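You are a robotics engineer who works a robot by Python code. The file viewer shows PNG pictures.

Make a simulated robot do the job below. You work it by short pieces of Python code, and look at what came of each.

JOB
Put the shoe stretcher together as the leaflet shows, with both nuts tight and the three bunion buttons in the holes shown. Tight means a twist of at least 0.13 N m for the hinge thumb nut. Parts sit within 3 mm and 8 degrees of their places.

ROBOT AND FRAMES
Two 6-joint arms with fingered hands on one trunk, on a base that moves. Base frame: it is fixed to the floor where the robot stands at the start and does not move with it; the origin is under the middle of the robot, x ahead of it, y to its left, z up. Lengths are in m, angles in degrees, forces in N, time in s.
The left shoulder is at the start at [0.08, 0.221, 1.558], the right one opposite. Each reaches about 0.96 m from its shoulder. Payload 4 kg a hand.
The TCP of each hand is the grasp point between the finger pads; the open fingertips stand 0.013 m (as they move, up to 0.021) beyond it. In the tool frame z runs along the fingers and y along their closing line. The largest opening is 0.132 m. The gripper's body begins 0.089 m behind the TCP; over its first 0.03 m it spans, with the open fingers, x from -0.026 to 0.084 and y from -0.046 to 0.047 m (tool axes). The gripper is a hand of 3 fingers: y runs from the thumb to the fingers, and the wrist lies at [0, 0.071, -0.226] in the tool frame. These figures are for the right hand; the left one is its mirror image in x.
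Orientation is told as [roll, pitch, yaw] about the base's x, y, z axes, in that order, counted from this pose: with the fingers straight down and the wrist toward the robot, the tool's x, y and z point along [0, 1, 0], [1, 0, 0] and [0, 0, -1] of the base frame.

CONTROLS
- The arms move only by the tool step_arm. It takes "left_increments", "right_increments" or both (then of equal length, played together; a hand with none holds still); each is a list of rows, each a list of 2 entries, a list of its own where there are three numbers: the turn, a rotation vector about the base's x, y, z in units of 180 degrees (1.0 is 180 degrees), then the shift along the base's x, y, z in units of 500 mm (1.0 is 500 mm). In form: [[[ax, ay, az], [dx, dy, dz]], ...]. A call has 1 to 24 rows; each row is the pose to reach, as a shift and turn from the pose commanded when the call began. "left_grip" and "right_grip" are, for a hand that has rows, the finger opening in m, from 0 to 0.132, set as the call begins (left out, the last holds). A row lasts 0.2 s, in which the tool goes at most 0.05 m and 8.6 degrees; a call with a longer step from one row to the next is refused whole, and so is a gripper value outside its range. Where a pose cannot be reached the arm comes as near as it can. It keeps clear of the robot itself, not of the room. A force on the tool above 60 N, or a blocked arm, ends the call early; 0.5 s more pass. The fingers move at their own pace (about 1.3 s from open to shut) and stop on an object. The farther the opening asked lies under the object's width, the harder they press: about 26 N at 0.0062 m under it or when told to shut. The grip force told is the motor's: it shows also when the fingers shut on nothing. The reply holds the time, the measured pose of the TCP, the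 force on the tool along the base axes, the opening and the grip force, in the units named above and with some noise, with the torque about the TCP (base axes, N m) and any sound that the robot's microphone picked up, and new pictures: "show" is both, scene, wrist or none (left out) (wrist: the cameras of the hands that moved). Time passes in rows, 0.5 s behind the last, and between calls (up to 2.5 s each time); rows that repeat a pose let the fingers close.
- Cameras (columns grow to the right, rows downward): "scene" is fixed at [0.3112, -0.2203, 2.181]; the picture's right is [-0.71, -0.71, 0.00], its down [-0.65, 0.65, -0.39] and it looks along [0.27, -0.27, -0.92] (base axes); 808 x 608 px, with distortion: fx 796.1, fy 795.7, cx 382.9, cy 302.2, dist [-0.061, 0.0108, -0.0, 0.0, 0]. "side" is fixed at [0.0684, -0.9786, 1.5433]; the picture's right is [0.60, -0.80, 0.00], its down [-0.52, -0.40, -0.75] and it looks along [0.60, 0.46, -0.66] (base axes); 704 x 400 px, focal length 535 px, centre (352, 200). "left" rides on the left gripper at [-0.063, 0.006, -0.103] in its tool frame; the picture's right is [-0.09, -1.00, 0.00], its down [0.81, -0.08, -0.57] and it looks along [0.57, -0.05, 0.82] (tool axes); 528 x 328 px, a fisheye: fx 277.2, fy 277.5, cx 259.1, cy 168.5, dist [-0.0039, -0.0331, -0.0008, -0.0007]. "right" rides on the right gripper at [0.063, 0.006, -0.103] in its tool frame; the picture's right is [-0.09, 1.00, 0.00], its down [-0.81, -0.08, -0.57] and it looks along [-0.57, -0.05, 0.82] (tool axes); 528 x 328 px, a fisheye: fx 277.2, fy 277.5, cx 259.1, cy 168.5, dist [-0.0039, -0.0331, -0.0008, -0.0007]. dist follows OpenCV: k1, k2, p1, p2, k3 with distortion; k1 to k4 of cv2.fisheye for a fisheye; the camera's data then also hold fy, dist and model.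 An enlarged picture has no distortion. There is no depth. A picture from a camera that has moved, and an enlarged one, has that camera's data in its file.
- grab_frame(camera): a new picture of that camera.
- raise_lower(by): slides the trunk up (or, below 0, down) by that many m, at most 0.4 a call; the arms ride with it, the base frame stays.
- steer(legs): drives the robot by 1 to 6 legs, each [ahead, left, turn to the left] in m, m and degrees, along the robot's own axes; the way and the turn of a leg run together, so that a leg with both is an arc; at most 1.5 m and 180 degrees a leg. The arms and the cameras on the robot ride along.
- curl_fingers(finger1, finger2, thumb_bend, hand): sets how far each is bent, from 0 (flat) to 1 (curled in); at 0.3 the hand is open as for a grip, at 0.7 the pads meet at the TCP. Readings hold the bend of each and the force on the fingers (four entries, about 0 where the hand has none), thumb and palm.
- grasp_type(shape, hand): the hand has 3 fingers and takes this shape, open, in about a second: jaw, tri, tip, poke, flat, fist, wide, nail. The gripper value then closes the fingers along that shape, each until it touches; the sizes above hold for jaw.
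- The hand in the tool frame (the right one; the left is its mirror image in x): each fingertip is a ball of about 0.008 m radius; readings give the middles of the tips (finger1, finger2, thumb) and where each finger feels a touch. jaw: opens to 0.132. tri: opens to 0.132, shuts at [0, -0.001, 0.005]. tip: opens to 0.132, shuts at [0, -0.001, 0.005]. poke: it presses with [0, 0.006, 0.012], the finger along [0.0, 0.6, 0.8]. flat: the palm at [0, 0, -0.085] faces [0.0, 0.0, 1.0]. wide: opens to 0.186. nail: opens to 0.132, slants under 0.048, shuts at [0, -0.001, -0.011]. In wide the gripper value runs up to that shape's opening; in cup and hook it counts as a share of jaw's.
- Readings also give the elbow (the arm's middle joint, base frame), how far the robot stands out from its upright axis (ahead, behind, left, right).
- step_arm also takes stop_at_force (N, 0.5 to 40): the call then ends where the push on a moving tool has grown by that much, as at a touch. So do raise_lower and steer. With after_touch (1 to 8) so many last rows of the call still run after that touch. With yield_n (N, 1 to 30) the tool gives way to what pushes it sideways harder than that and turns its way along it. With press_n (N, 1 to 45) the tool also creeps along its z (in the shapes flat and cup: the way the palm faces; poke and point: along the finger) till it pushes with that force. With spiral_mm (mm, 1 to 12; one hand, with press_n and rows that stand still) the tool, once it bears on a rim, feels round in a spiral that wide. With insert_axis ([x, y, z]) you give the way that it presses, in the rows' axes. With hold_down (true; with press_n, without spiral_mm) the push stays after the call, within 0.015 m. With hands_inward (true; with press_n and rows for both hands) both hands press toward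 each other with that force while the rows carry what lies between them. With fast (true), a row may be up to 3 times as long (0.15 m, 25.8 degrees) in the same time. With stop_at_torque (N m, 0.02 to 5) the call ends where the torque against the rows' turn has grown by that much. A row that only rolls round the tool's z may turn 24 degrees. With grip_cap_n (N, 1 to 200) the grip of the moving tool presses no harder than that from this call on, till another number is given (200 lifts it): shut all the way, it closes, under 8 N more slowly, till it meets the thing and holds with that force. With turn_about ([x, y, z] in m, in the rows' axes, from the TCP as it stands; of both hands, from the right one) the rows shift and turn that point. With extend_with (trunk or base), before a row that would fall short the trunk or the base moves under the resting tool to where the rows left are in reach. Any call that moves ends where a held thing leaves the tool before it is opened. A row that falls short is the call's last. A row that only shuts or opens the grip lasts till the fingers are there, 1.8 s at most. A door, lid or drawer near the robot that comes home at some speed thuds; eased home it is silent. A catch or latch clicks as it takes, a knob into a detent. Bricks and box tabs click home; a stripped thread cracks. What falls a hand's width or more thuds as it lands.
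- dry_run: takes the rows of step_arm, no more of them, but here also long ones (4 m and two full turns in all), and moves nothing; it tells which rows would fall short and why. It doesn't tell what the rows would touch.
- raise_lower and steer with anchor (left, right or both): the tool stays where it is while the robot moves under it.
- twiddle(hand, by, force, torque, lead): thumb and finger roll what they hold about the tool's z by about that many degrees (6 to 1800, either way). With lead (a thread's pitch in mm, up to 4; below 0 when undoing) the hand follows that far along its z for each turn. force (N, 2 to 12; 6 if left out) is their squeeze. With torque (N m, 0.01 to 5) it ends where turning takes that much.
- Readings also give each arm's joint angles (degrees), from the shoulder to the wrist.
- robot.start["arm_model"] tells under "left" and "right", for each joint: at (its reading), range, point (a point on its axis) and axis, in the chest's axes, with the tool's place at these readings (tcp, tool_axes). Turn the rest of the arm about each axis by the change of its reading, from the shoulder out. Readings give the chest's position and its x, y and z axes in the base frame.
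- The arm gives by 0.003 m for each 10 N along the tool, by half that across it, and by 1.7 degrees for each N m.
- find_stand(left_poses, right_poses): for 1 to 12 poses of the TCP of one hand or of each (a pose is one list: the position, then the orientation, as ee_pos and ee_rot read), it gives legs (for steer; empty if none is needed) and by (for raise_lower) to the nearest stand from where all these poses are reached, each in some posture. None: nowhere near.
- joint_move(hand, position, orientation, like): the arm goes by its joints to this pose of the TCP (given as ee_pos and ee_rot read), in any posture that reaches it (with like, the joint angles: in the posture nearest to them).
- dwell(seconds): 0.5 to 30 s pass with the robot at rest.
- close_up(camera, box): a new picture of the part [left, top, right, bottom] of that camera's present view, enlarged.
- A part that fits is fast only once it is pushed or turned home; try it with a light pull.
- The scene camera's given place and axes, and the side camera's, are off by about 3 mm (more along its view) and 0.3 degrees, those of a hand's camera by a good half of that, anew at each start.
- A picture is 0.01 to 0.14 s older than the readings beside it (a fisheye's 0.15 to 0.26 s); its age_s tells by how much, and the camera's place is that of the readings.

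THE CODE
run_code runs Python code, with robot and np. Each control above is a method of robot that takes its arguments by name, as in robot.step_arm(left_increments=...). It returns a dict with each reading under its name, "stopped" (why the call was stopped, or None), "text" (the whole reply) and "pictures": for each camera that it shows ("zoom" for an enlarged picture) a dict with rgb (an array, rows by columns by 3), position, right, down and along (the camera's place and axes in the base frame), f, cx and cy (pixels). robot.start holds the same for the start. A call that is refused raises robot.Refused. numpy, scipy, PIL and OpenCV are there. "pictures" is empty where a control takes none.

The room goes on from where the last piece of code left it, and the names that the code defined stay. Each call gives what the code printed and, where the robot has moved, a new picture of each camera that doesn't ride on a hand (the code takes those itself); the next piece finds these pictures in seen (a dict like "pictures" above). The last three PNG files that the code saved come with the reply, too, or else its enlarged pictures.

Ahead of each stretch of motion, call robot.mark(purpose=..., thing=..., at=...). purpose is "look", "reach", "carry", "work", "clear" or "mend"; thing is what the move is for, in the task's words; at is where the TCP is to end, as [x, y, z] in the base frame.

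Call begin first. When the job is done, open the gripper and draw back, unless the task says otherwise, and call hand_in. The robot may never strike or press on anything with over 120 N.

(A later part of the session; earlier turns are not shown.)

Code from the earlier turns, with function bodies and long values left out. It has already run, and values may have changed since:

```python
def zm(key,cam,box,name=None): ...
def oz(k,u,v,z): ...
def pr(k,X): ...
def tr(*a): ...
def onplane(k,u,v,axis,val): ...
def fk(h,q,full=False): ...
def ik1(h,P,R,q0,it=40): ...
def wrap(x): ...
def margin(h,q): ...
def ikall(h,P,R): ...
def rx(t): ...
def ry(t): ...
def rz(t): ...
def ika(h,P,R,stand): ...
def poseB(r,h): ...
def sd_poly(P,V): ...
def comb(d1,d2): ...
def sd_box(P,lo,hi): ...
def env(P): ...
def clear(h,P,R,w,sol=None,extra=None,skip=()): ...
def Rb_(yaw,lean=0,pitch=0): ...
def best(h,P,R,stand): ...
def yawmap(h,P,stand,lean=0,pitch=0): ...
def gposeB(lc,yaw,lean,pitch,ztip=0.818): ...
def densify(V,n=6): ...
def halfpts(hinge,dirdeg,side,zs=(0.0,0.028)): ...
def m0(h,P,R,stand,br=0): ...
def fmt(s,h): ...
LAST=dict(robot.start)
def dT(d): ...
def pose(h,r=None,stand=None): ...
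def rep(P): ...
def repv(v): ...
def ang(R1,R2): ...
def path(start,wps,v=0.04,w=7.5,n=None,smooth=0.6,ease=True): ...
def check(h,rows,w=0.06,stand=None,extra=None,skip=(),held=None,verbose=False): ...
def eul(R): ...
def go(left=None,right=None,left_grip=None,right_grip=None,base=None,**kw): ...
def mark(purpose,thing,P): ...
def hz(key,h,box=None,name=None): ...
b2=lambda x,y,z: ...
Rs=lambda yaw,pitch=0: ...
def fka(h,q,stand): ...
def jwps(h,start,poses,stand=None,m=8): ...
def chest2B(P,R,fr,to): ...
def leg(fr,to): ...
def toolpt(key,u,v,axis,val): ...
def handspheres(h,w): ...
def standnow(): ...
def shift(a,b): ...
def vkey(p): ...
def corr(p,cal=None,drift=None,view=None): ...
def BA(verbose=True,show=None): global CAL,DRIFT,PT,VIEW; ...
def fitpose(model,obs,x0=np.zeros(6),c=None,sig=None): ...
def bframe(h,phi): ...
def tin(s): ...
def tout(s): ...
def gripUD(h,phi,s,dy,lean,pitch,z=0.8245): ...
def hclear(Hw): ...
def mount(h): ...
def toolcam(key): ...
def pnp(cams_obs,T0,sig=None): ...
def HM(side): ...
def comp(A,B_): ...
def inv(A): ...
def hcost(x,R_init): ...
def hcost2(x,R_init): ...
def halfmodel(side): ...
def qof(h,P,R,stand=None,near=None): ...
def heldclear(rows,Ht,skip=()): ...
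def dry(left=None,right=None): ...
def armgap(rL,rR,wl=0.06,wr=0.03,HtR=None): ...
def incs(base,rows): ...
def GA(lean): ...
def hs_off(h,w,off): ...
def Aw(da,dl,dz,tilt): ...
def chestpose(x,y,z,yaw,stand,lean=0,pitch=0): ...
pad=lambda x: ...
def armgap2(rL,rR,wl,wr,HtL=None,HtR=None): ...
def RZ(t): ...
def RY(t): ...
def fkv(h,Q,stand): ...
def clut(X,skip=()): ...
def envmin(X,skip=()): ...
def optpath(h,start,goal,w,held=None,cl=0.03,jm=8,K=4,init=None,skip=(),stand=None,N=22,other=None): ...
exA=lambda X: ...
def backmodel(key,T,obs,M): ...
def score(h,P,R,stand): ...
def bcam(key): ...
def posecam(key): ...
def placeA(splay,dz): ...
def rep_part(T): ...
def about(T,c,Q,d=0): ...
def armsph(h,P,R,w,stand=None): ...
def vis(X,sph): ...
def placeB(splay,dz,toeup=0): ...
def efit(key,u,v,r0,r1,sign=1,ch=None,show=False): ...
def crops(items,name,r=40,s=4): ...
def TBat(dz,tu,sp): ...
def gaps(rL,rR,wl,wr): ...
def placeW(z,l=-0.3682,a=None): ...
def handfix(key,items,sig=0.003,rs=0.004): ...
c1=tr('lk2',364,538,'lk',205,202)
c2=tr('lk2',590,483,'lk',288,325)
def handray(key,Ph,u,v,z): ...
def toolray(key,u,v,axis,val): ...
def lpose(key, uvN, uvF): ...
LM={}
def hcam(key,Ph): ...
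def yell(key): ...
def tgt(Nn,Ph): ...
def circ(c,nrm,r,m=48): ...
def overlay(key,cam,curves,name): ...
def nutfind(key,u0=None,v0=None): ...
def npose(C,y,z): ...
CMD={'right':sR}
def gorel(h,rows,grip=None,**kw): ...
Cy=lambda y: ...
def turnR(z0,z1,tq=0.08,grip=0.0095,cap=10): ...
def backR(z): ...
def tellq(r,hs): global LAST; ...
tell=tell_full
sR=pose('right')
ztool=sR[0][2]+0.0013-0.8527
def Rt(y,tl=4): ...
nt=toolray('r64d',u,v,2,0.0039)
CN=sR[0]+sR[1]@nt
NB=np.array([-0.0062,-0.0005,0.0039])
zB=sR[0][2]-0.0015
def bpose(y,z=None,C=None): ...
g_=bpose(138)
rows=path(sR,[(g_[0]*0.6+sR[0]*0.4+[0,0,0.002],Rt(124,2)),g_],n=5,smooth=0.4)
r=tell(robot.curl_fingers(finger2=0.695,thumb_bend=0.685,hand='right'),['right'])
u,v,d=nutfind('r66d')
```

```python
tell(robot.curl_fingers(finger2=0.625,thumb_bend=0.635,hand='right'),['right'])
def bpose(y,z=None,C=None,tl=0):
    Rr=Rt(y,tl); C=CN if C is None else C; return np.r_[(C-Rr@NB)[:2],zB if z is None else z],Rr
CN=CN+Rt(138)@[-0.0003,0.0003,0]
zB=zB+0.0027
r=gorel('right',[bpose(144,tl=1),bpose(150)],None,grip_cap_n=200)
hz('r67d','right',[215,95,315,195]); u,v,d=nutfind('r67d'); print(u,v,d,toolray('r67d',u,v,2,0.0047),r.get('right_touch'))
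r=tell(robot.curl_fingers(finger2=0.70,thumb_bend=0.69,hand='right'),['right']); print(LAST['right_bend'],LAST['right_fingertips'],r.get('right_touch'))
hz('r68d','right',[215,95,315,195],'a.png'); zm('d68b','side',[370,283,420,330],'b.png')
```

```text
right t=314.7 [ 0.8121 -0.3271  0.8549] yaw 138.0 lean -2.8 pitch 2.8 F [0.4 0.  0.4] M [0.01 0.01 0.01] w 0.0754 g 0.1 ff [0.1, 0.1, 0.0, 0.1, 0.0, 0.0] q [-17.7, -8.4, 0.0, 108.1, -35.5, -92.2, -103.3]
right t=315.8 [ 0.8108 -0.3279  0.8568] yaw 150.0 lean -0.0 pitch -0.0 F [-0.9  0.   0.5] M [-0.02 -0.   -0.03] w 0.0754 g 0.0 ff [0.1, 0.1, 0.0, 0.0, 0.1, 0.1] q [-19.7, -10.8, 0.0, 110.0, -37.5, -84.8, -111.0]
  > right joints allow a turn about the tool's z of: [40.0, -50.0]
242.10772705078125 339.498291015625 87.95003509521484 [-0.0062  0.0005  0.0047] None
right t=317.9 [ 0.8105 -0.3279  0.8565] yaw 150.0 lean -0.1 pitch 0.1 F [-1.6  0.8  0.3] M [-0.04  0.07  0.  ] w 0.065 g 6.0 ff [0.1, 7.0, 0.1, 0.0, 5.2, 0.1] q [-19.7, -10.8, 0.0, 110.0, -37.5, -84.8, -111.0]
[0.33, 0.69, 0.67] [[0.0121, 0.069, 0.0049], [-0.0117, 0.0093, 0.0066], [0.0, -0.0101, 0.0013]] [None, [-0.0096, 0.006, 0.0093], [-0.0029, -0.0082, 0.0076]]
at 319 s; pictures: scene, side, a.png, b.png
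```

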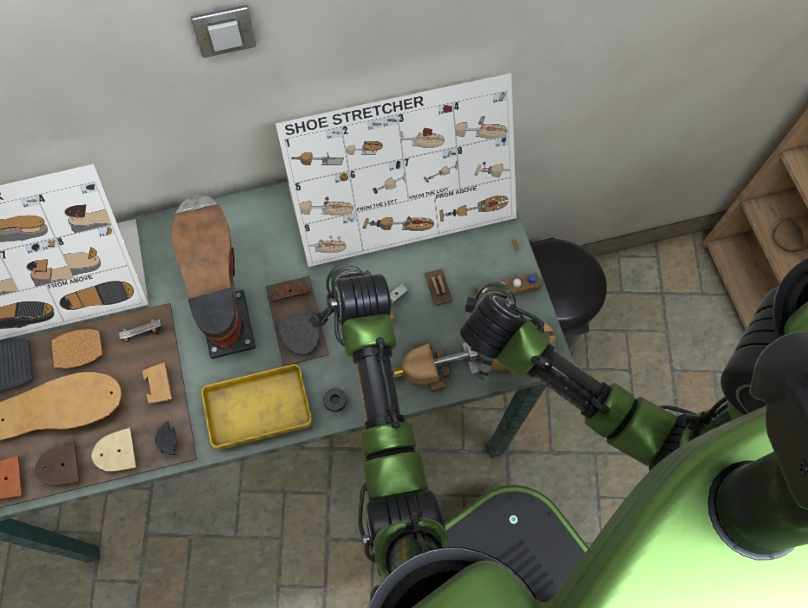

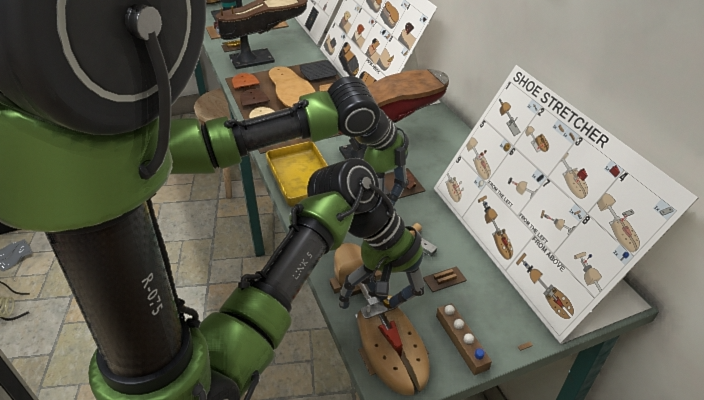

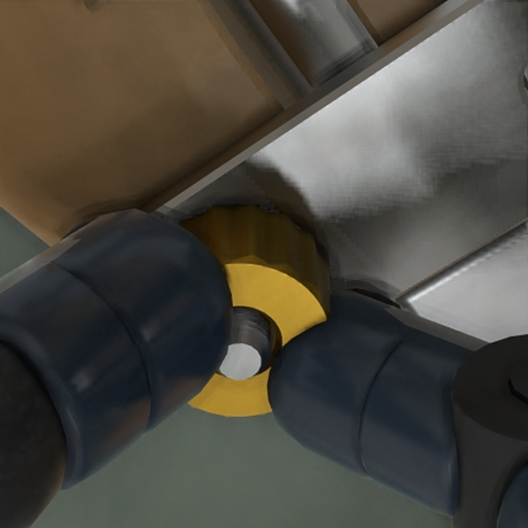

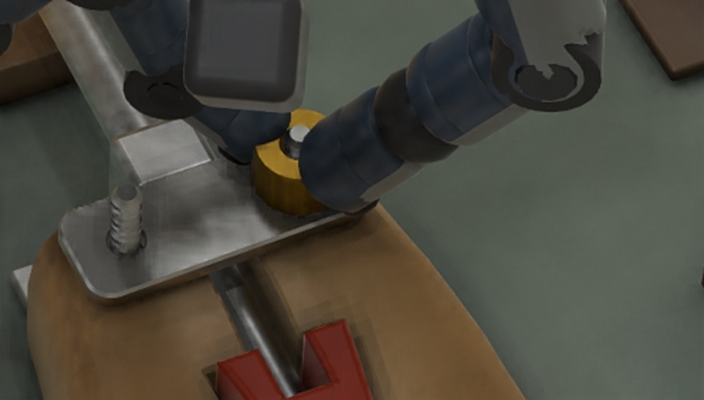

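```python
r=tell(robot.dwell(seconds=0.5),['right']); print(LAST['right_bend'],LAST['right_fingertips'],r.get('right_touch'))
hz('r69','right',None,'a.png'); hz('l69c','left',[60,190,130,290],'b.png'); zm('d69','side',[374,288,404,316],'c.png')
```

```text
right t=321.3 [ 0.8111 -0.3279  0.8566] yaw 150.0 lean -0.0 pitch -0.0 F [-1.5  0.3 -0.3] M [-0.05  0.02  0.03] w 0.065 g 6.8 ff [0.0, 7.0, 0.0, 0.0, 5.4, 0.1] q [-19.6, -10.7, 0.0, 109.9, -37.5, -84.7, -111.0]
[0.33, 0.69, 0.67] [[0.0121, 0.069, 0.0049], [-0.0117, 0.0093, 0.0066], [0.0, -0.0101, 0.0013]] [None, [-0.0091, 0.0065, 0.0099], [-0.0027, -0.008, 0.0074]]
at 323 s; pictures: scene, side, a.png, b.png, c.png
```

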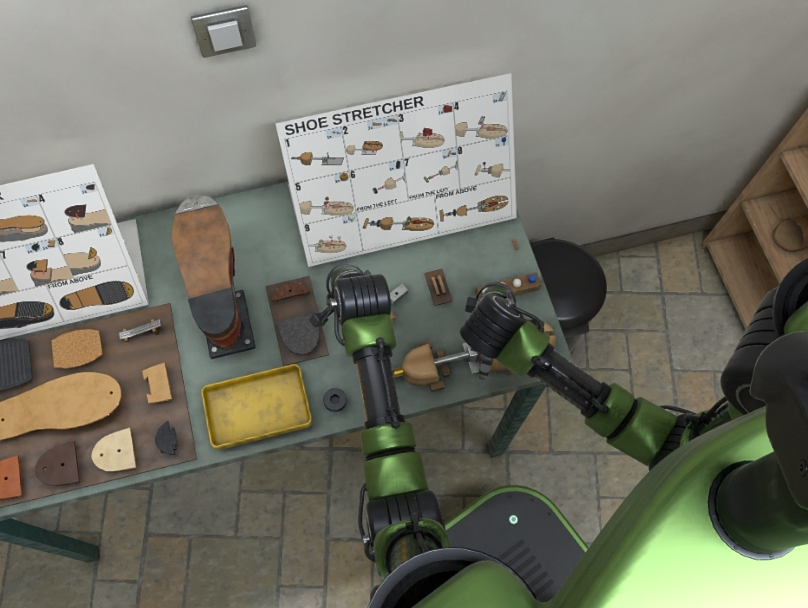

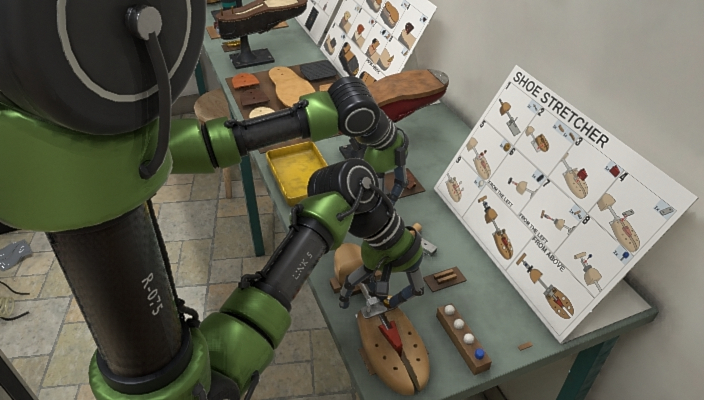

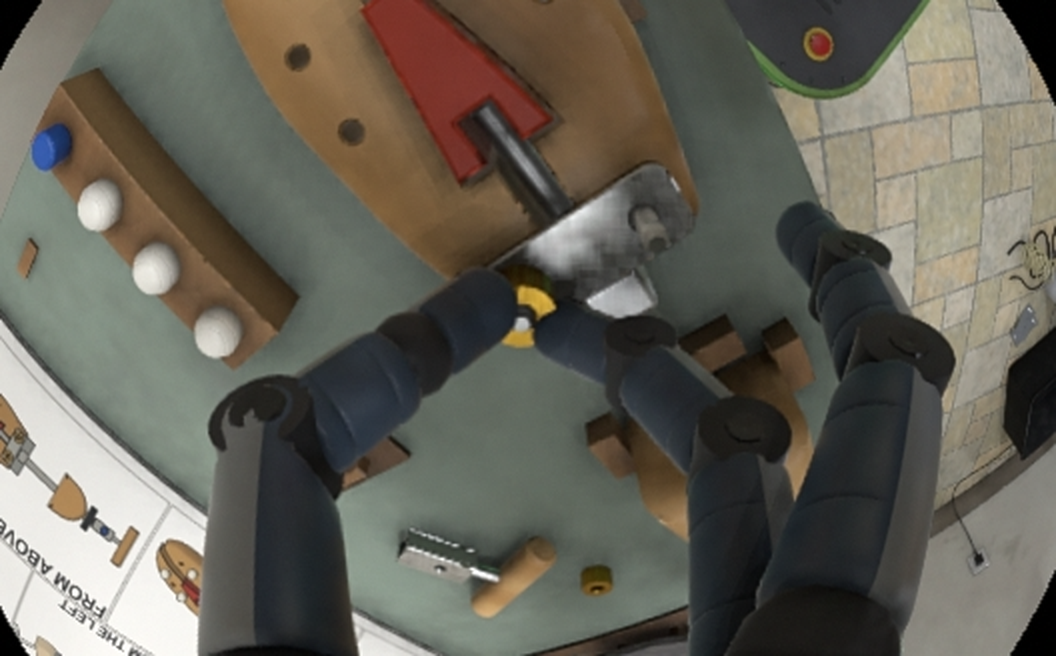

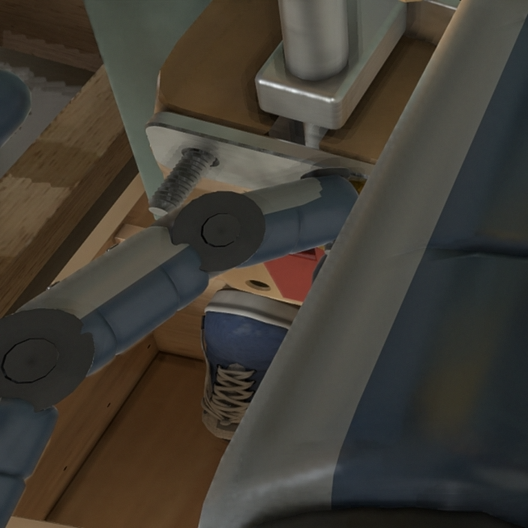

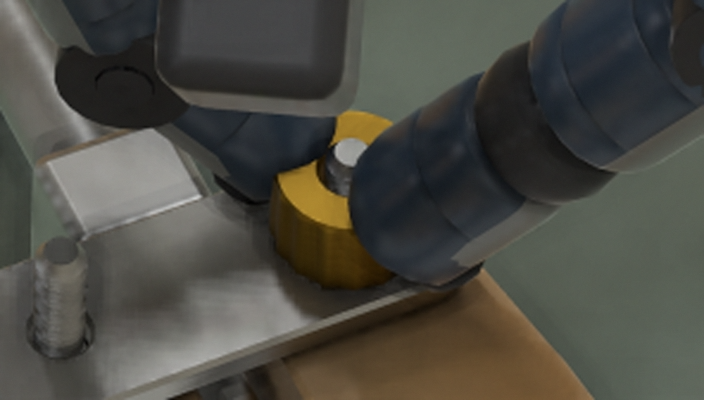

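```python
st=standnow()
for dz in (0,0.05,0.08,0.11,0.14):
    s2=(st[0],st[1],st[2],st[3]+dz)
    print(dz,'R SF',[round(score('right',[0.816,-0.325,0.853],Rb_(y),s2)) for y in range(120,50,-10)],'R SN',[round(score('right',[0.78,-0.325,0.853],Rb_(y),s2)) for y in range(120,50,-10)],
      'L SN',[round(score('left',[0.78,-0.325,0.853],Rb_(y),s2)) for y in range(160,520,20)],'L nut',round(score('left',[0.90,-0.13,0.814],Rb_(230),s2)),'R btn',round(score('right',[0.909,-0.395,0.833],Rb_(170),s2)))
```

```text
0 R SF [12, 6, 0, -5, -10, -14, -18] R SN [9, 3, -2, -8, -12, -16, -19] L SN [5, 30, 41, 29, 17, 7, -2, -8, -11, -11, -8, -2, 6, 17, 28, 40, 31, 6] L nut 45 R btn 25
0.05 R SF [18, 12, 7, 2, -3, -7, -10] R SN [15, 10, 4, -1, -5, -8, -11] L SN [7, 34, 48, 36, 24, 14, 7, 2, 0, 0, 2, 7, 14, 24, 35, 47, 35, 8] L nut 32 R btn 29
0.08 R SF [22, 16, 11, 6, 2, -2, -5] R SN [19, 14, 8, 4, 0, -4, -6] L SN [8, 37, 50, 40, 29, 20, 13, 10, 9, 9, 10, 13, 19, 28, 39, 52, 38, 9] L nut 20 R btn 32
0.11 R SF [26, 20, 15, 11, 7, 3, 1] R SN [23, 18, 13, 8, 4, 1, -1] L SN [9, 41, 45, 39, 31, 21, 7, -99, -99, -99, -99, 6, 20, 30, 38, 45, 42, 11] L nut -99 R btn 35
0.14 R SF [30, 25, 20, 15, 12, 9, 6] R SN [27, 22, 17, 13, 9, 6, 4] L SN [12, 41, 36, 29, 18, -99, -99, -99, -99, -99, -99, -99, -99, 17, 28, 36, 41, 13] L nut -99 R btn 39
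at 323 s; pictures: none, as the robot has not moved
```

```python
tell(robot.curl_fingers(finger1=0.37,finger2=0.59,thumb_bend=0.60,hand='right'),['right']); print(LAST['right_fingertips'])
r=tell(robot.raise_lower(by=0.08,anchor='both'),['left','right']); print(standnow())
hz('r70d','right',[205,95,325,205],'a.png'); u,v,d=nutfind('r70d'); print(u,v,d,toolray('r70d',u,v,2,0.0055))
hz('r70','right',None,'b.png'); zm('d70','side',[320,230,470,400],'c.png')
```

```text
right t=325.8 [ 0.8122 -0.3293  0.8576] yaw 150.0 lean -0.1 pitch -0.1 F [-0.5  0.3 -0.4] M [-0.01 -0.02  0.01] w 0.0736 g 0.2 ff [0.1, 0.1, 0.0, 0.1, 0.0, 0.1] q [-19.5, -10.8, 0.0, 110.2, -37.5, -84.8, -111.1]
[[0.0122, 0.062, 0.0071], [-0.0119, 0.0262, 0.0053], [0.0002, -0.0247, 0.004]]
left t=327.8 [ 0.9042 -0.1308  0.8651] yaw -160.5 lean 10.3 pitch -0.1 F [-0.5 -0.2  0.2] M [-0.02  0.02  0.01] w 0.0 g 6.7 ff [0.0, 0.1, 0.0, 0.0, 0.0, 0.2] q [-24.8, 17.1, 0.0, 65.2, -9.8, -45.6, -148.3]
right t=327.8 [ 0.8121 -0.3279  0.8569] yaw 150.0 lean -0.1 pitch -0.1 F [-0.2  0.5 -1. ] M [-0.02 -0.    0.  ] w 0.0734 g 0.1 ff [0.0, 0.0, 0.0, 0.1, 0.0, 0.0] q [-19.6, -10.0, 0.0, 95.9, -39.0, -74.3, -102.6]
(0.3576855279377733, -0.31844368263506667, 20.837953507545702, 1.5217664233735801)
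243.34210205078125 305.10577392578125 72.79727935791016 [-0.0067  0.0002  0.0055]
at 329 s; pictures: scene, side, a.png, b.png, c.png
```

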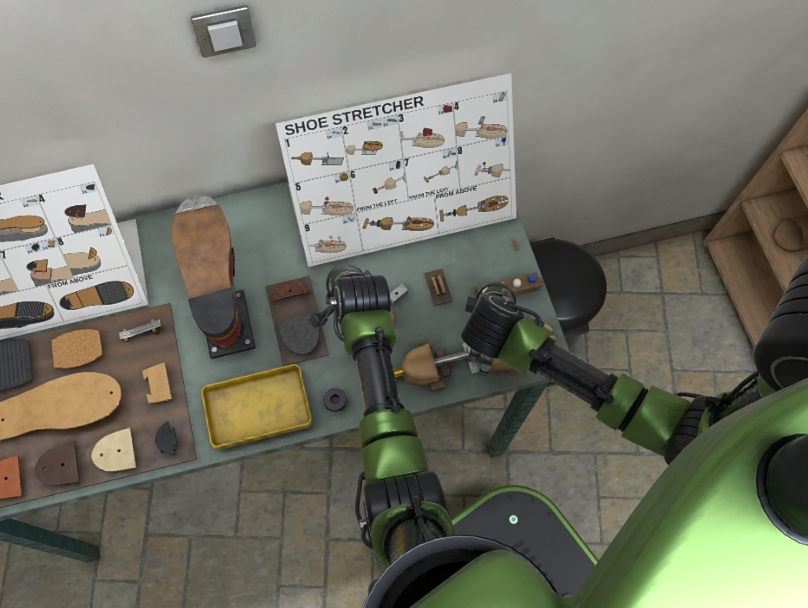

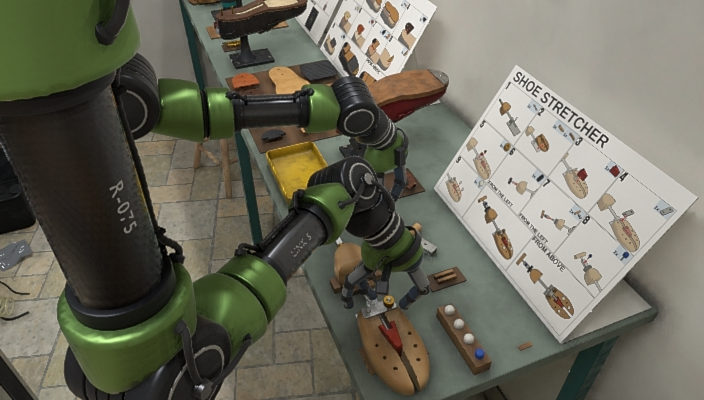

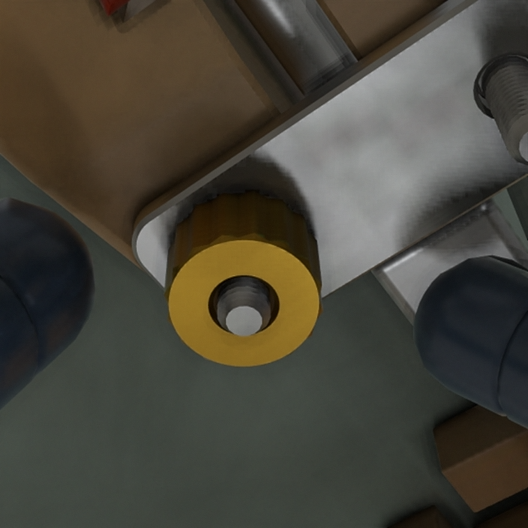

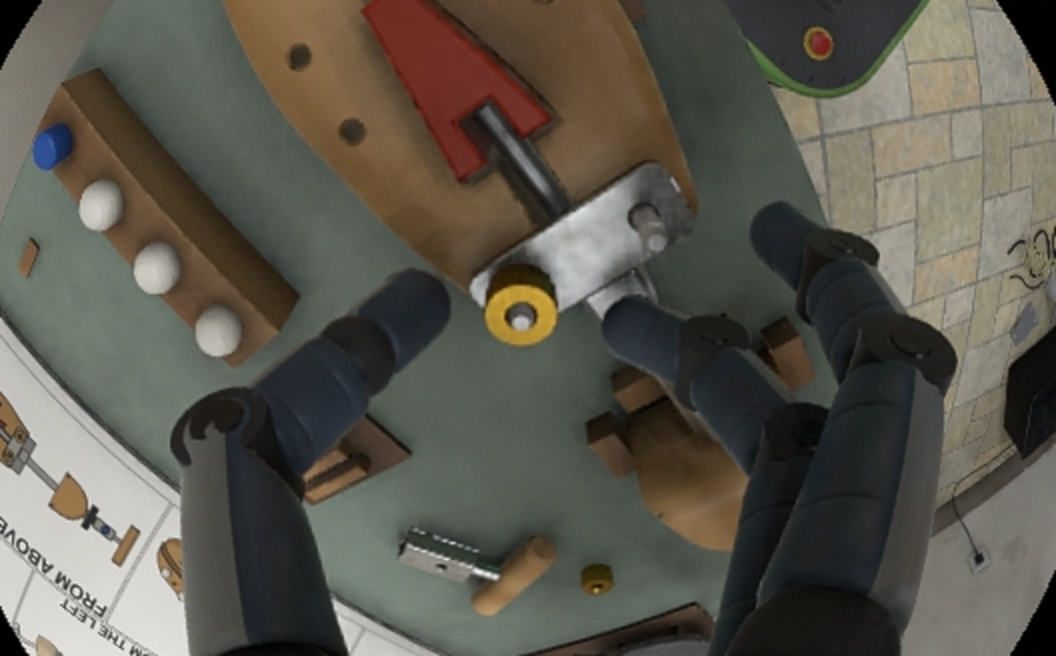

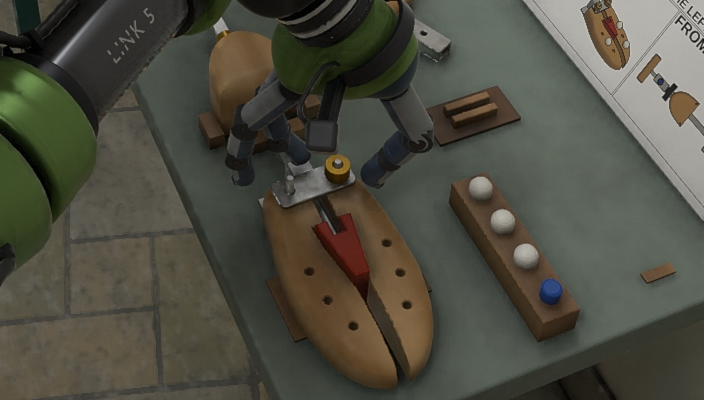

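```python
sh=np.array([-0.001,0.0105,0])
print(oz('d70',386,243,0.8306)-LM['A1'],oz('d70',400,272,0.8306)-LM['A2'],oz('d70',309,271,0.8306)-LM['B1'])
SFn=np.array([0.8159,-0.3253,0.8558]); SNn=np.array([0.7798,-0.3254,0.8556])
hR=handfix('r70',[(SFn,521/2,320/2),(SNn,657/2,242/2),(LM['A1']+sh,352/2,131/2),(LM['A2']+sh,299/2,57/2),(LM['wbR']+sh,459/2,182/2),(LM['wbL']+sh,552/2,119/2),(LM['b1'],218/2,331/2),(LM['b2'],157/2,268/2),(LM['b3'],101/2,205/2)],rs=0.003)
print('nut top in tool',hR[1].T@(np.r_[SFn[:2],0.8526]-hR[0]))
```

```text
[0.0002 0.0115 0.    ] [ 0.001   0.0118 -0.    ] [0.0002 0.0109 0.    ]
pnp rms 0.74 mm, sd [0.1 0.1 0.2] [0.1 0.1 0.1]
right hand at [ 0.8121 -0.3302  0.8592] yaw 149.9 lean -0.2 pitch 0.0 reading [ 0.8121 -0.3279  0.8569] yaw 150.0 lean -0.1 pitch -0.1 diff [ 0.  -2.3  2.3]
nut top in tool [-0.0061 -0.0008  0.0066]
at 329 s; pictures: none, as the robot has not moved
```

```python
sR=pose('right'); CMD['right']=sR
CN=sR[0]+sR[1]@np.array([-0.0068,-0.0002,0.0066]); z0=sR[0][2]; zB=z0-0.005
r=gorel('right',[bpose(138,z0),bpose(120,z0-0.001),bpose(112,z0-0.003),bpose(112,zB)],None)
hz('r71d','right',[215,95,315,195],'a.png'); u,v,d=nutfind('r71d'); print(u,v,d,toolray('r71d',u,v,2,0.0016),r.get('right_touch'))
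zm('d71','side',[370,283,420,330],'b.png')
```

```text
Traceback (most recent call last):
  File "code181", line 3, in <module>
    r=gorel('right',[bpose(138,z0),bpose(120,z0-0.001),bpose(112,z0-0.003),bpose(112,zB)],None)
  File "code158", line 3, in gorel
    r=go(**{h:rows,h+'_grip':grip},base={h:CMD[h]},**kw)
  File "code28", line 81, in go
    r=robot.step_arm(**a,**kw); b={h:rows[h][min(i+sz,n)-1] for h in rows}
Refused: row 2 steps farther than a row can; nothing moved
at 331 s; pictures: scene, side
```

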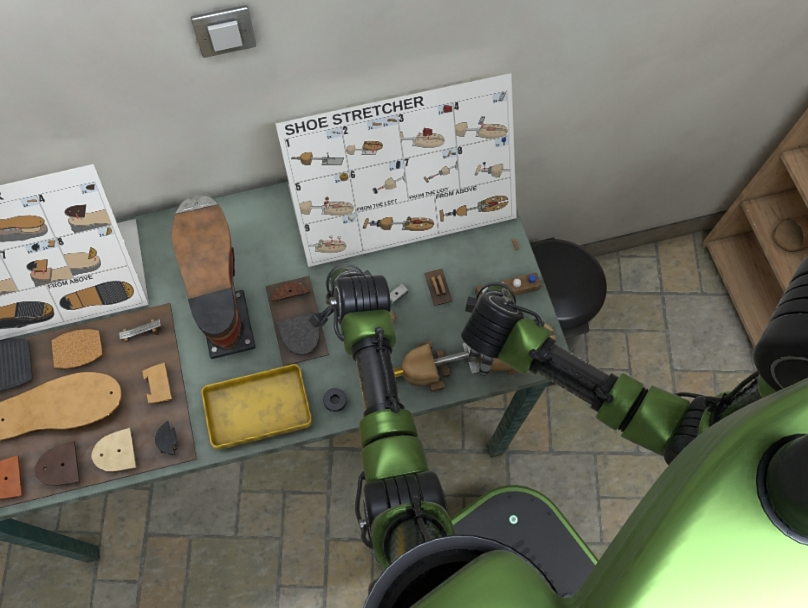

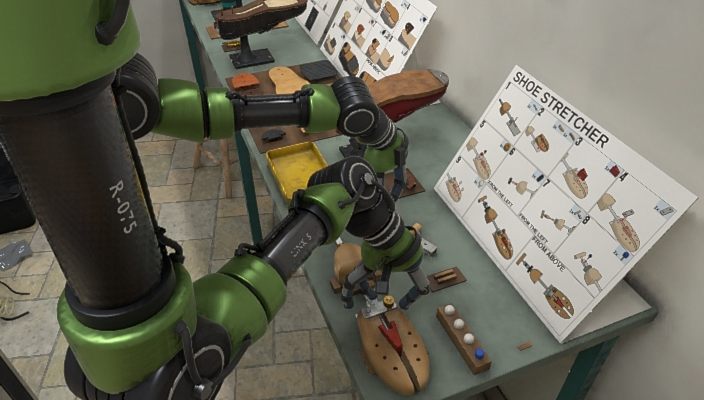

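```python
r=gorel('right',[bpose(y,z0-dz) for y,dz in ((143,0),(135,0),(127,0.0005),(119,0.0015),(113,0.0035),(112,0.005))],None)
hz('r71d','right',[215,95,315,195],'a.png'); u,v,d=nutfind('r71d'); print(u,v,d,toolray('r71d',u,v,2,0.0016),r.get('right_touch'))
zm('d71','side',[370,283,420,330],'b.png')
```

```text
right t=335.0 [ 0.81   -0.3246  0.852 ] yaw 112.1 lean 0.2 pitch -0.1 F [-0.6  0.1 -0.8] M [ 0.04 -0.   -0.03] w 0.0734 g 0.0 ff [0.1, 0.0, 0.0, 0.0, 0.0, 0.0] q [-20.4, -2.7, 0.0, 87.9, -38.1, -98.3, -72.0]
  > right joints allow a turn about the tool's z of: [30.0, -90.0]
235.18765258789062 366.5773010253906 90.46951293945312 [-0.007  -0.0003  0.0016] None
at 336 s; pictures: scene, side, a.png, b.png
```

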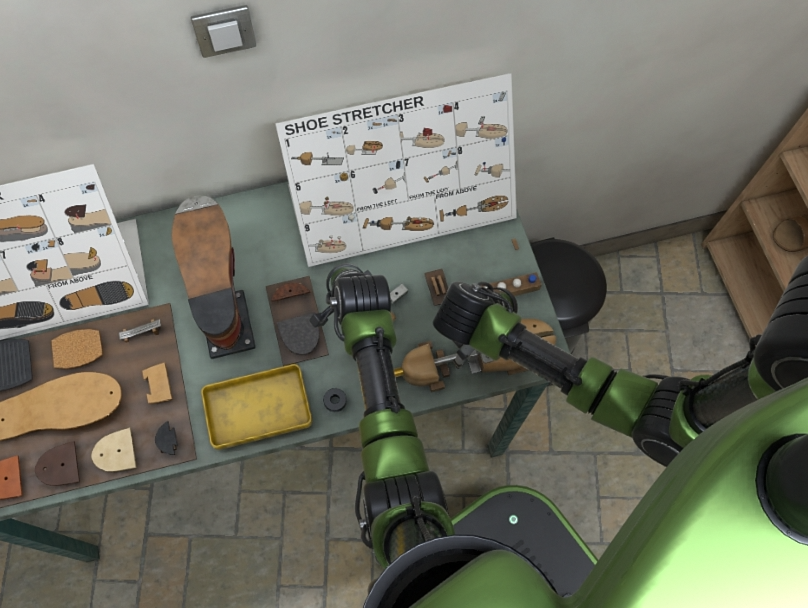

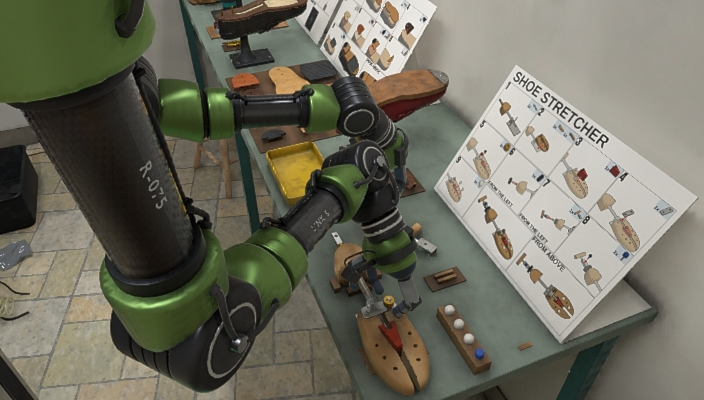

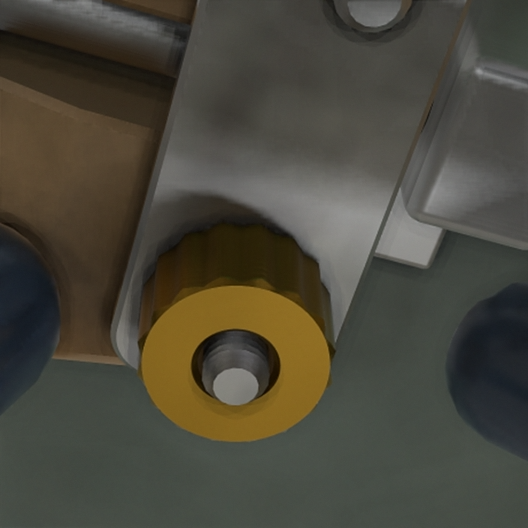

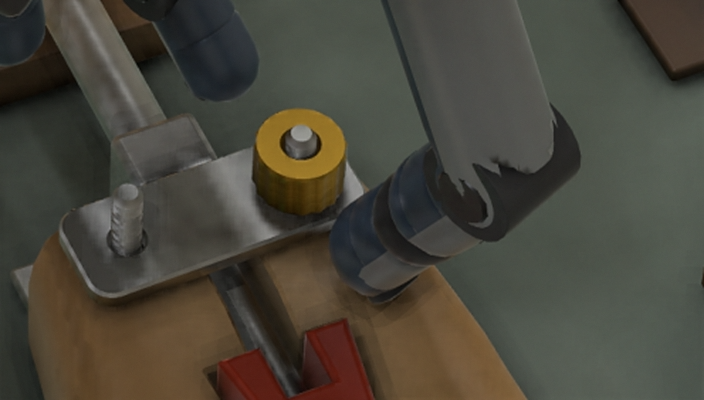

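```python
r=tell(robot.curl_fingers(finger2=0.70,thumb_bend=0.69,hand='right'),['right']); print(LAST['right_bend'],LAST['right_fingertips'],r.get('right_touch'))
hz('r72d','right',[215,95,315,195],'a.png'); zm('d72','side',[370,283,420,330],'b.png')
```

```text
right t=339.0 [ 0.8108 -0.3253  0.853 ] yaw 112.3 lean -0.0 pitch -0.1 F [ 0.9 -1.2  1.6] M [ 0.11  0.03 -0.01] w 0.0599 g 11.1 ff [0.1, 10.8, 0.0, 0.0, 10.9, 0.1] q [-20.3, -2.8, 0.0, 88.2, -38.0, -98.3, -72.2]
[0.37, 0.65, 0.68] [[0.0122, 0.062, 0.0071], [-0.0119, 0.0154, 0.0083], [0.0, -0.011, 0.0037]] [None, [-0.0104, 0.0108, 0.0108], [-0.0013, -0.0053, 0.0036]]
at 340 s; pictures: scene, side, a.png, b.png
```

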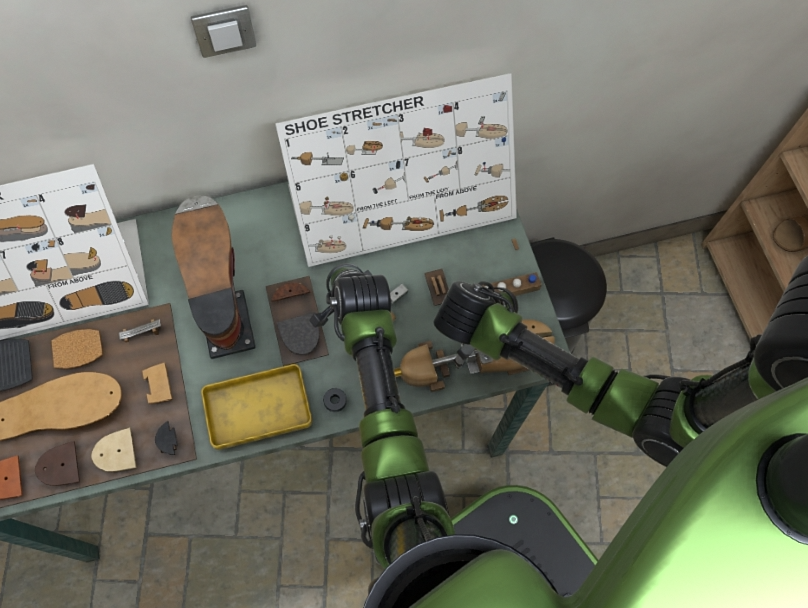

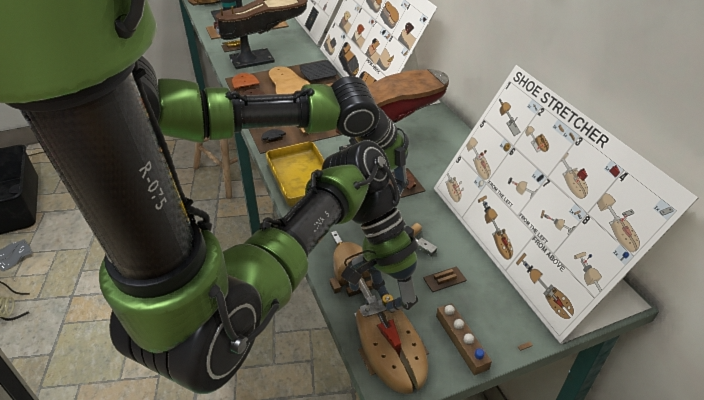

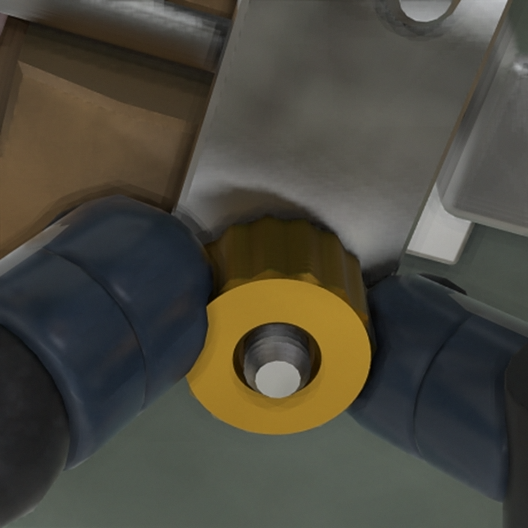

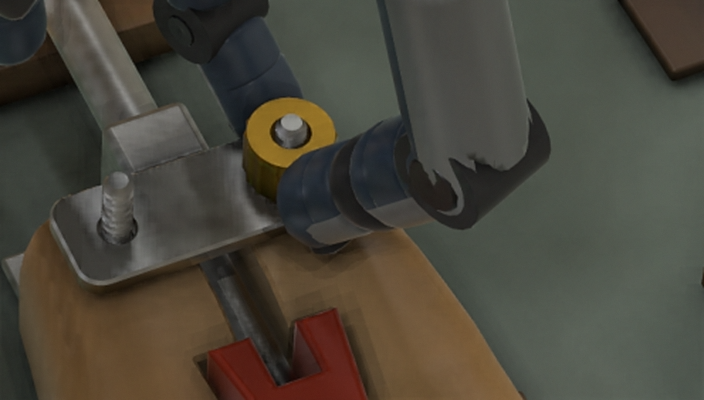

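```python
u,v,d=nutfind('r72d'); nt=toolray('r72d',u,v,2,0.0018); print(nt)
hz('r72e','right',[240,125,300,185],'a.png')
c_=CMD['right'][0]+CMD['right'][1]@nt; base_=CMD['right']
rows=[about(base_,c_,rz(-a_)) for a_ in (3,6.5,10,14,14,14)]
r=gorel('right',rows,None,stop_at_torque=0.22); print(LAST['right_bend'],LAST['right_fingertips'],r.get('right_touch'))
hz('r73e','right',[240,125,300,185],'b.png')
```

```text
[-0.0068  0.0035  0.0018]
right t=343.3 [ 0.8097 -0.3229  0.8556] yaw 102.8 lean -0.2 pitch -0.2 F [ 1.5 -1.8  6.8] M [-0.13  0.04  0.01] w 0.0597 g 12.0 ff [0.0, 9.0, 0.0, 0.1, 15.2, 0.0] q [-19.6, -1.2, 0.0, 86.9, -35.8, -103.7, -65.3]
STOPPED: stopped in row 5 (right hand): the held thing left the tool; the commanded pose is now the measured one
  > right joints allow a turn about the tool's z of: [20.0, -100.0]
  > stopped in row 5 (right hand): the held thing left the tool; the commanded pose is now the measured one
[0.37, 0.65, 0.7] [[0.0122, 0.062, 0.0071], [-0.0117, 0.0139, 0.0085], [-0.0002, -0.0115, 0.0083]] [None, [-0.0096, 0.0098, 0.009], [-0.001, -0.0089, 0.0124]]
at 344 s; pictures: scene, side, a.png, b.png
```

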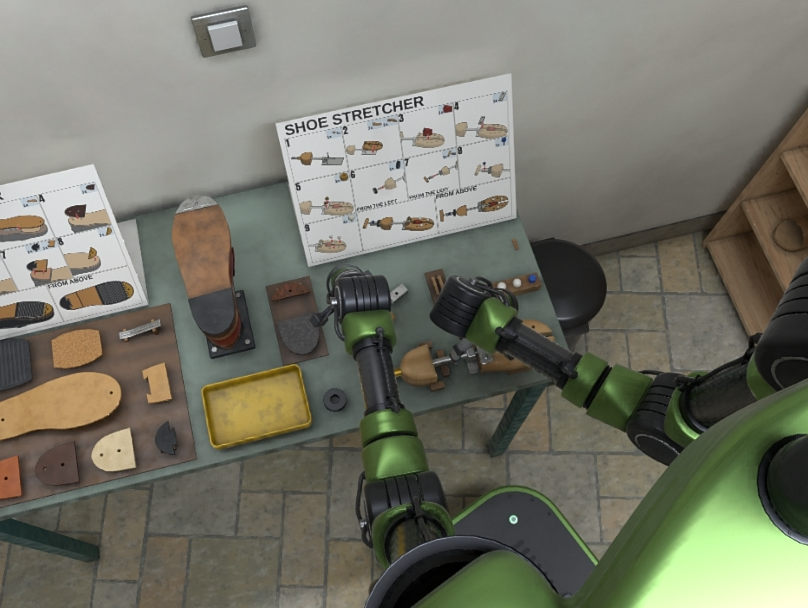

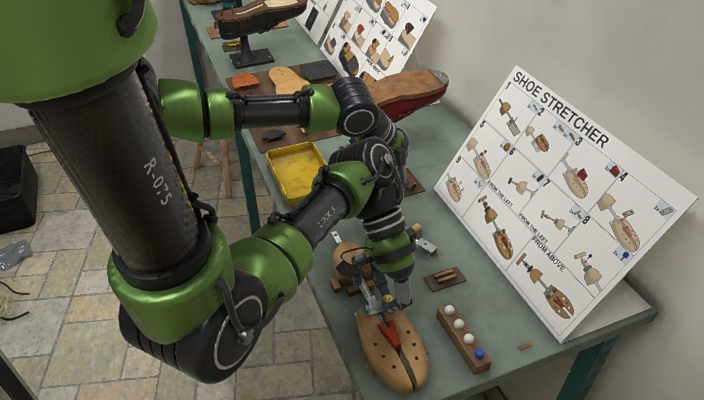

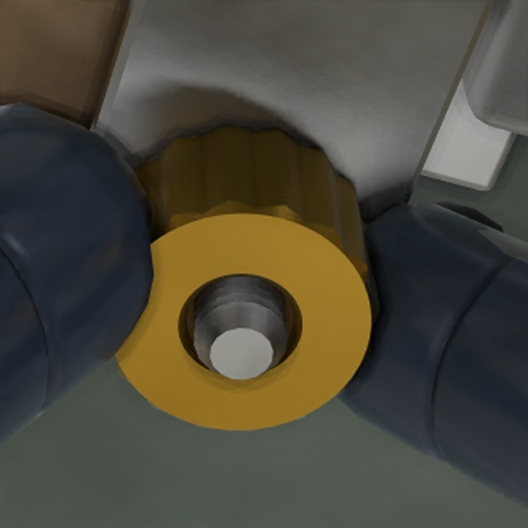

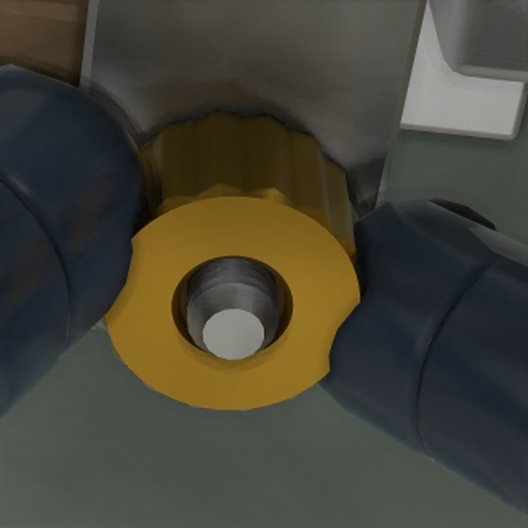

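```python
sR=pose('right'); CMD['right']=sR
nt=toolray('r73e',233,303,2,0.0045); CN=sR[0]+sR[1]@nt; print(nt,CN)
zR=0.8552
mark('work','hinge thumb nut (far stud)',[CN[0],CN[1],zR])
r=gorel('right',[(sR[0]+[0,0,0.0008],sR[1])]*2+[(npose(CN,103,zR+0.001)[0]*f+sR[0]*(1-f)+[0,0,0.0005],Rb_(103)) for f in (0.6,1)]+[npose(CN,y,zR+0.0008) for y in (120,142,164,182,192)],0.022)
hz('r74d','right',[215,95,315,195],'a.png'); u,v,d=nutfind('r74d'); print(u,v,d,toolray('r74d',u,v,2,0.005),LAST['right_fingertips'],r.get('right_touch'))
hz('r74','right',None,'b.png'); zm('d74','side',[370,283,420,330],'c.png')
```

```text
[-0.0072  0.0026  0.0045] [ 0.8161 -0.3187  0.8511]
right t=346.5 [ 0.818  -0.3193  0.8552] yaw -167.8 lean 0.4 pitch -0.2 F [-2.9  1.5  4.3] M [-0.08  0.06 -0.08] w 0.0211 g 0.2 ff [8.8, 0.0, 0.1, 0.0, 0.1, 0.0] q [-13.8, -13.6, 0.0, 98.6, -19.5, -48.9, -149.6]
  > right joints allow a turn about the tool's z of: [110.0, -10.0]
Traceback (most recent call last):
  File "code185", line 6, in <module>
    hz('r74d','right',[215,95,315,195],'a.png'); u,v,d=nutfind('r74d'); print(u,v,d,toolray('r74d',u,v,2,0.005),LAST['right_fingertips'],r.get('right_touch'))
                                                       ~~~~~~~^^^^^^^^
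  File "code157", line 6, in nutfind
    c=max(holes,key=cv2.contourArea); e=cv2.fitEllipse(c); return e[0][0],e[0][1],max(e[1])
ValueError: max() iterable argument is empty
at 347 s; pictures: scene, side, a.png
```

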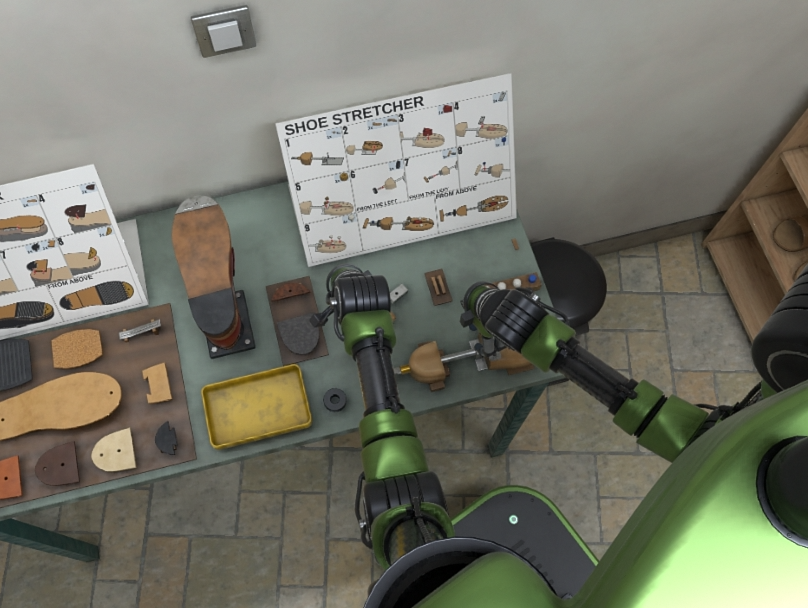

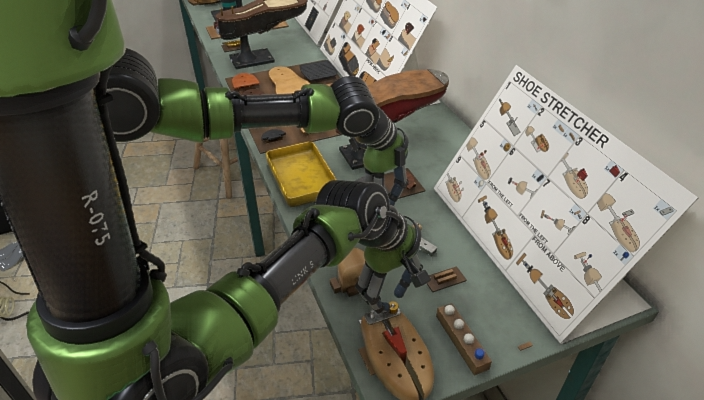

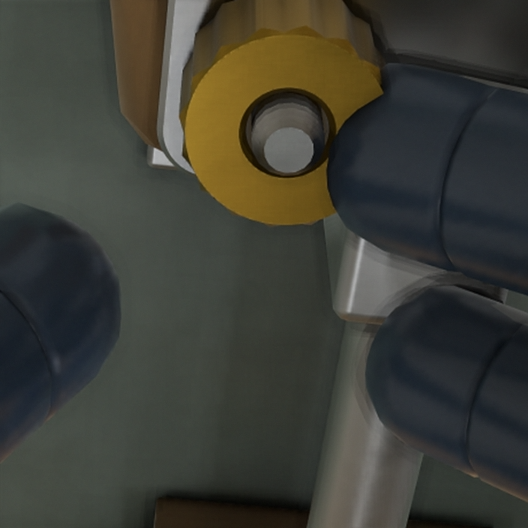

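```python
print(LAST['right_fingertips'],r.get('right_touch'))
zm('s74','scene',[375,315,575,400],'a.png'); zm('d74','side',[320,230,470,400],'b.png'); hz('r74','right',None,'c.png')
```

```text
[[0.0122, 0.0161, 0.0043], [-0.0127, 0.0186, 0.0051], [-0.0002, -0.0206, 0.004]] [[0.0108, 0.0142, 0.0092], None, None]
at 350 s; pictures: a.png, b.png, c.png
```

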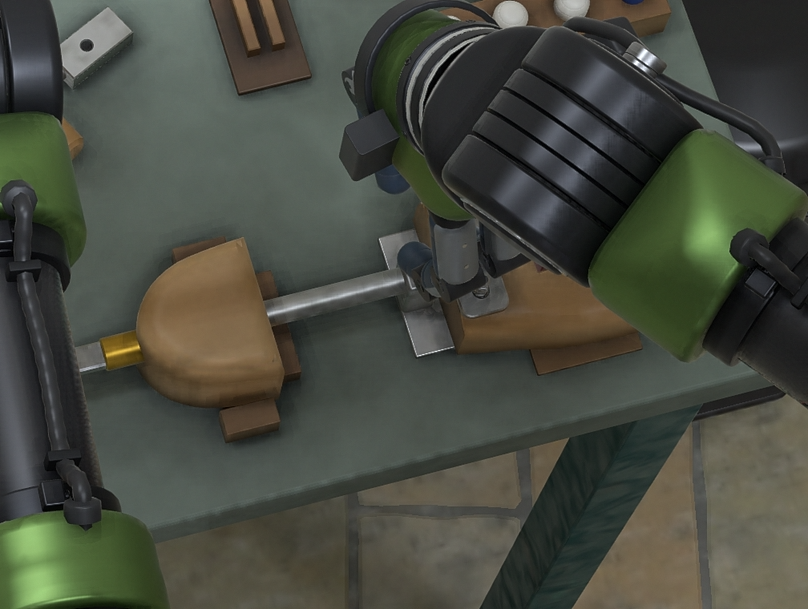

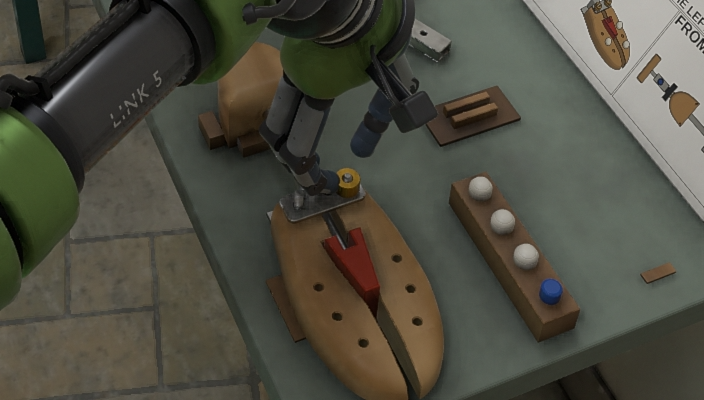

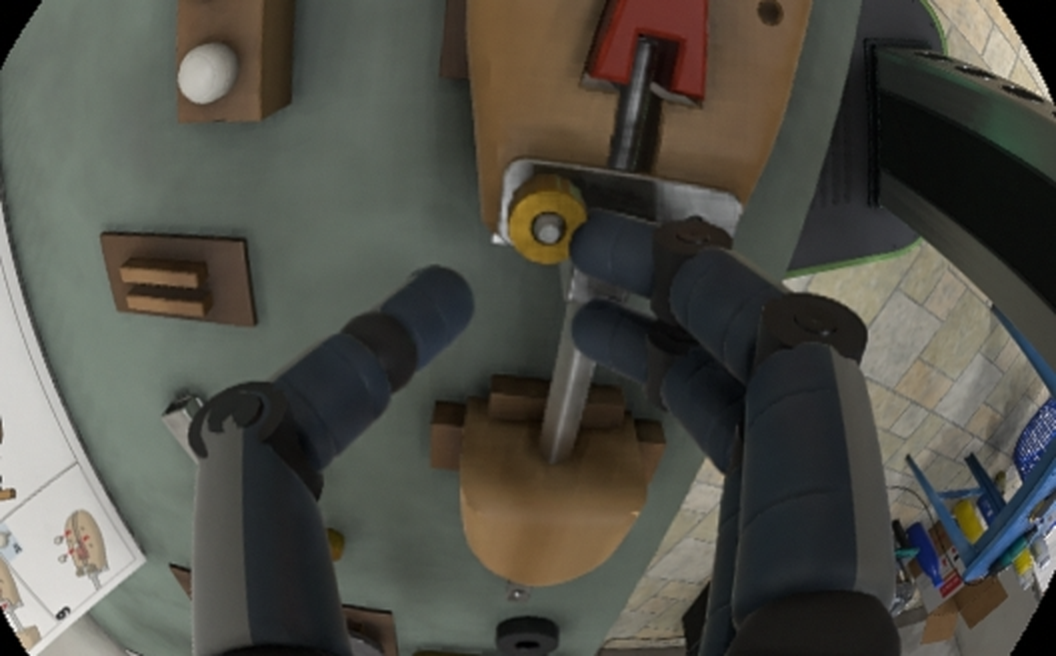

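```python
for x in (0.019,0.021): print('f1 distal joint',toolray('r74',692/2,234/2,0,x),'middle joint',toolray('r74',828/2,322/2,0,x+0.001))
for x in (-0.005,-0.003): print('f2 distal joint (closed)',toolray('r69',640/2,334/2,0,x),'middle',toolray('r69',742/2,428/2,0,x+0.001))
for x in (0.008,0.010): print('thumb distal',toolray('r74',378/2,330/2,0,x),'middle',toolray('r74',240/2,410/2,0,x+0.001))
SFn=oz('d74',348,177,0.8558); print(SFn)
hz('l74c','left',[60,190,130,290],'b.png'); zm('d74b','side',[366,285,410,325],'a.png')
dl=SFn-np.array([0.8169,-0.3358,0.8558]); 
hR=handfix('r74',[(SFn,548/2,232/2),(LM['B1']+dl,770/2,12/2),(LM['wbR']+dl,590/2,76/2),(LM['wbL']+dl,704/2,98/2),(LM['b1'],208/2,73/2),(LM['padF'],440/2,78/2),(c1[0],248/2,238/2),(c2[0],256/2,326/2)][:6],rs=0.003)
print('nut top in tool',hR[1].T@(np.r_[SFn[:2],0.8526]-hR[0]))
```

```text
f1 distal joint [ 0.019   0.036  -0.0089] middle joint [ 0.02    0.0489 -0.0431]
f1 distal joint [ 0.021   0.0347 -0.0131] middle joint [ 0.022   0.047  -0.0458]
f2 distal joint (closed) [-0.005   0.0263 -0.0074] middle [-0.004   0.0394 -0.0395]
f2 distal joint (closed) [-0.003   0.0257 -0.0102] middle [-0.002   0.0384 -0.0414]
thumb distal [ 0.008  -0.0266 -0.0175] middle [ 0.009  -0.0478 -0.0407]
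thumb distal [ 0.01   -0.0255 -0.0206] middle [ 0.011  -0.0458 -0.043 ]
[ 0.8171 -0.3396  0.8558]
pnp rms 0.71 mm, sd [0.1 0.1 0.3] [0.1 0.1 0.1]
right hand at [ 0.8209 -0.3208  0.8581] yaw -167.4 lean 0.0 pitch -0.2 reading [ 0.818  -0.3193  0.8552] yaw -167.8 lean 0.4 pitch -0.2 diff [ 2.9 -1.5  3. ]
nut top in tool [0.0175 0.0078 0.0055]
at 352 s; pictures: b.png, a.png
```

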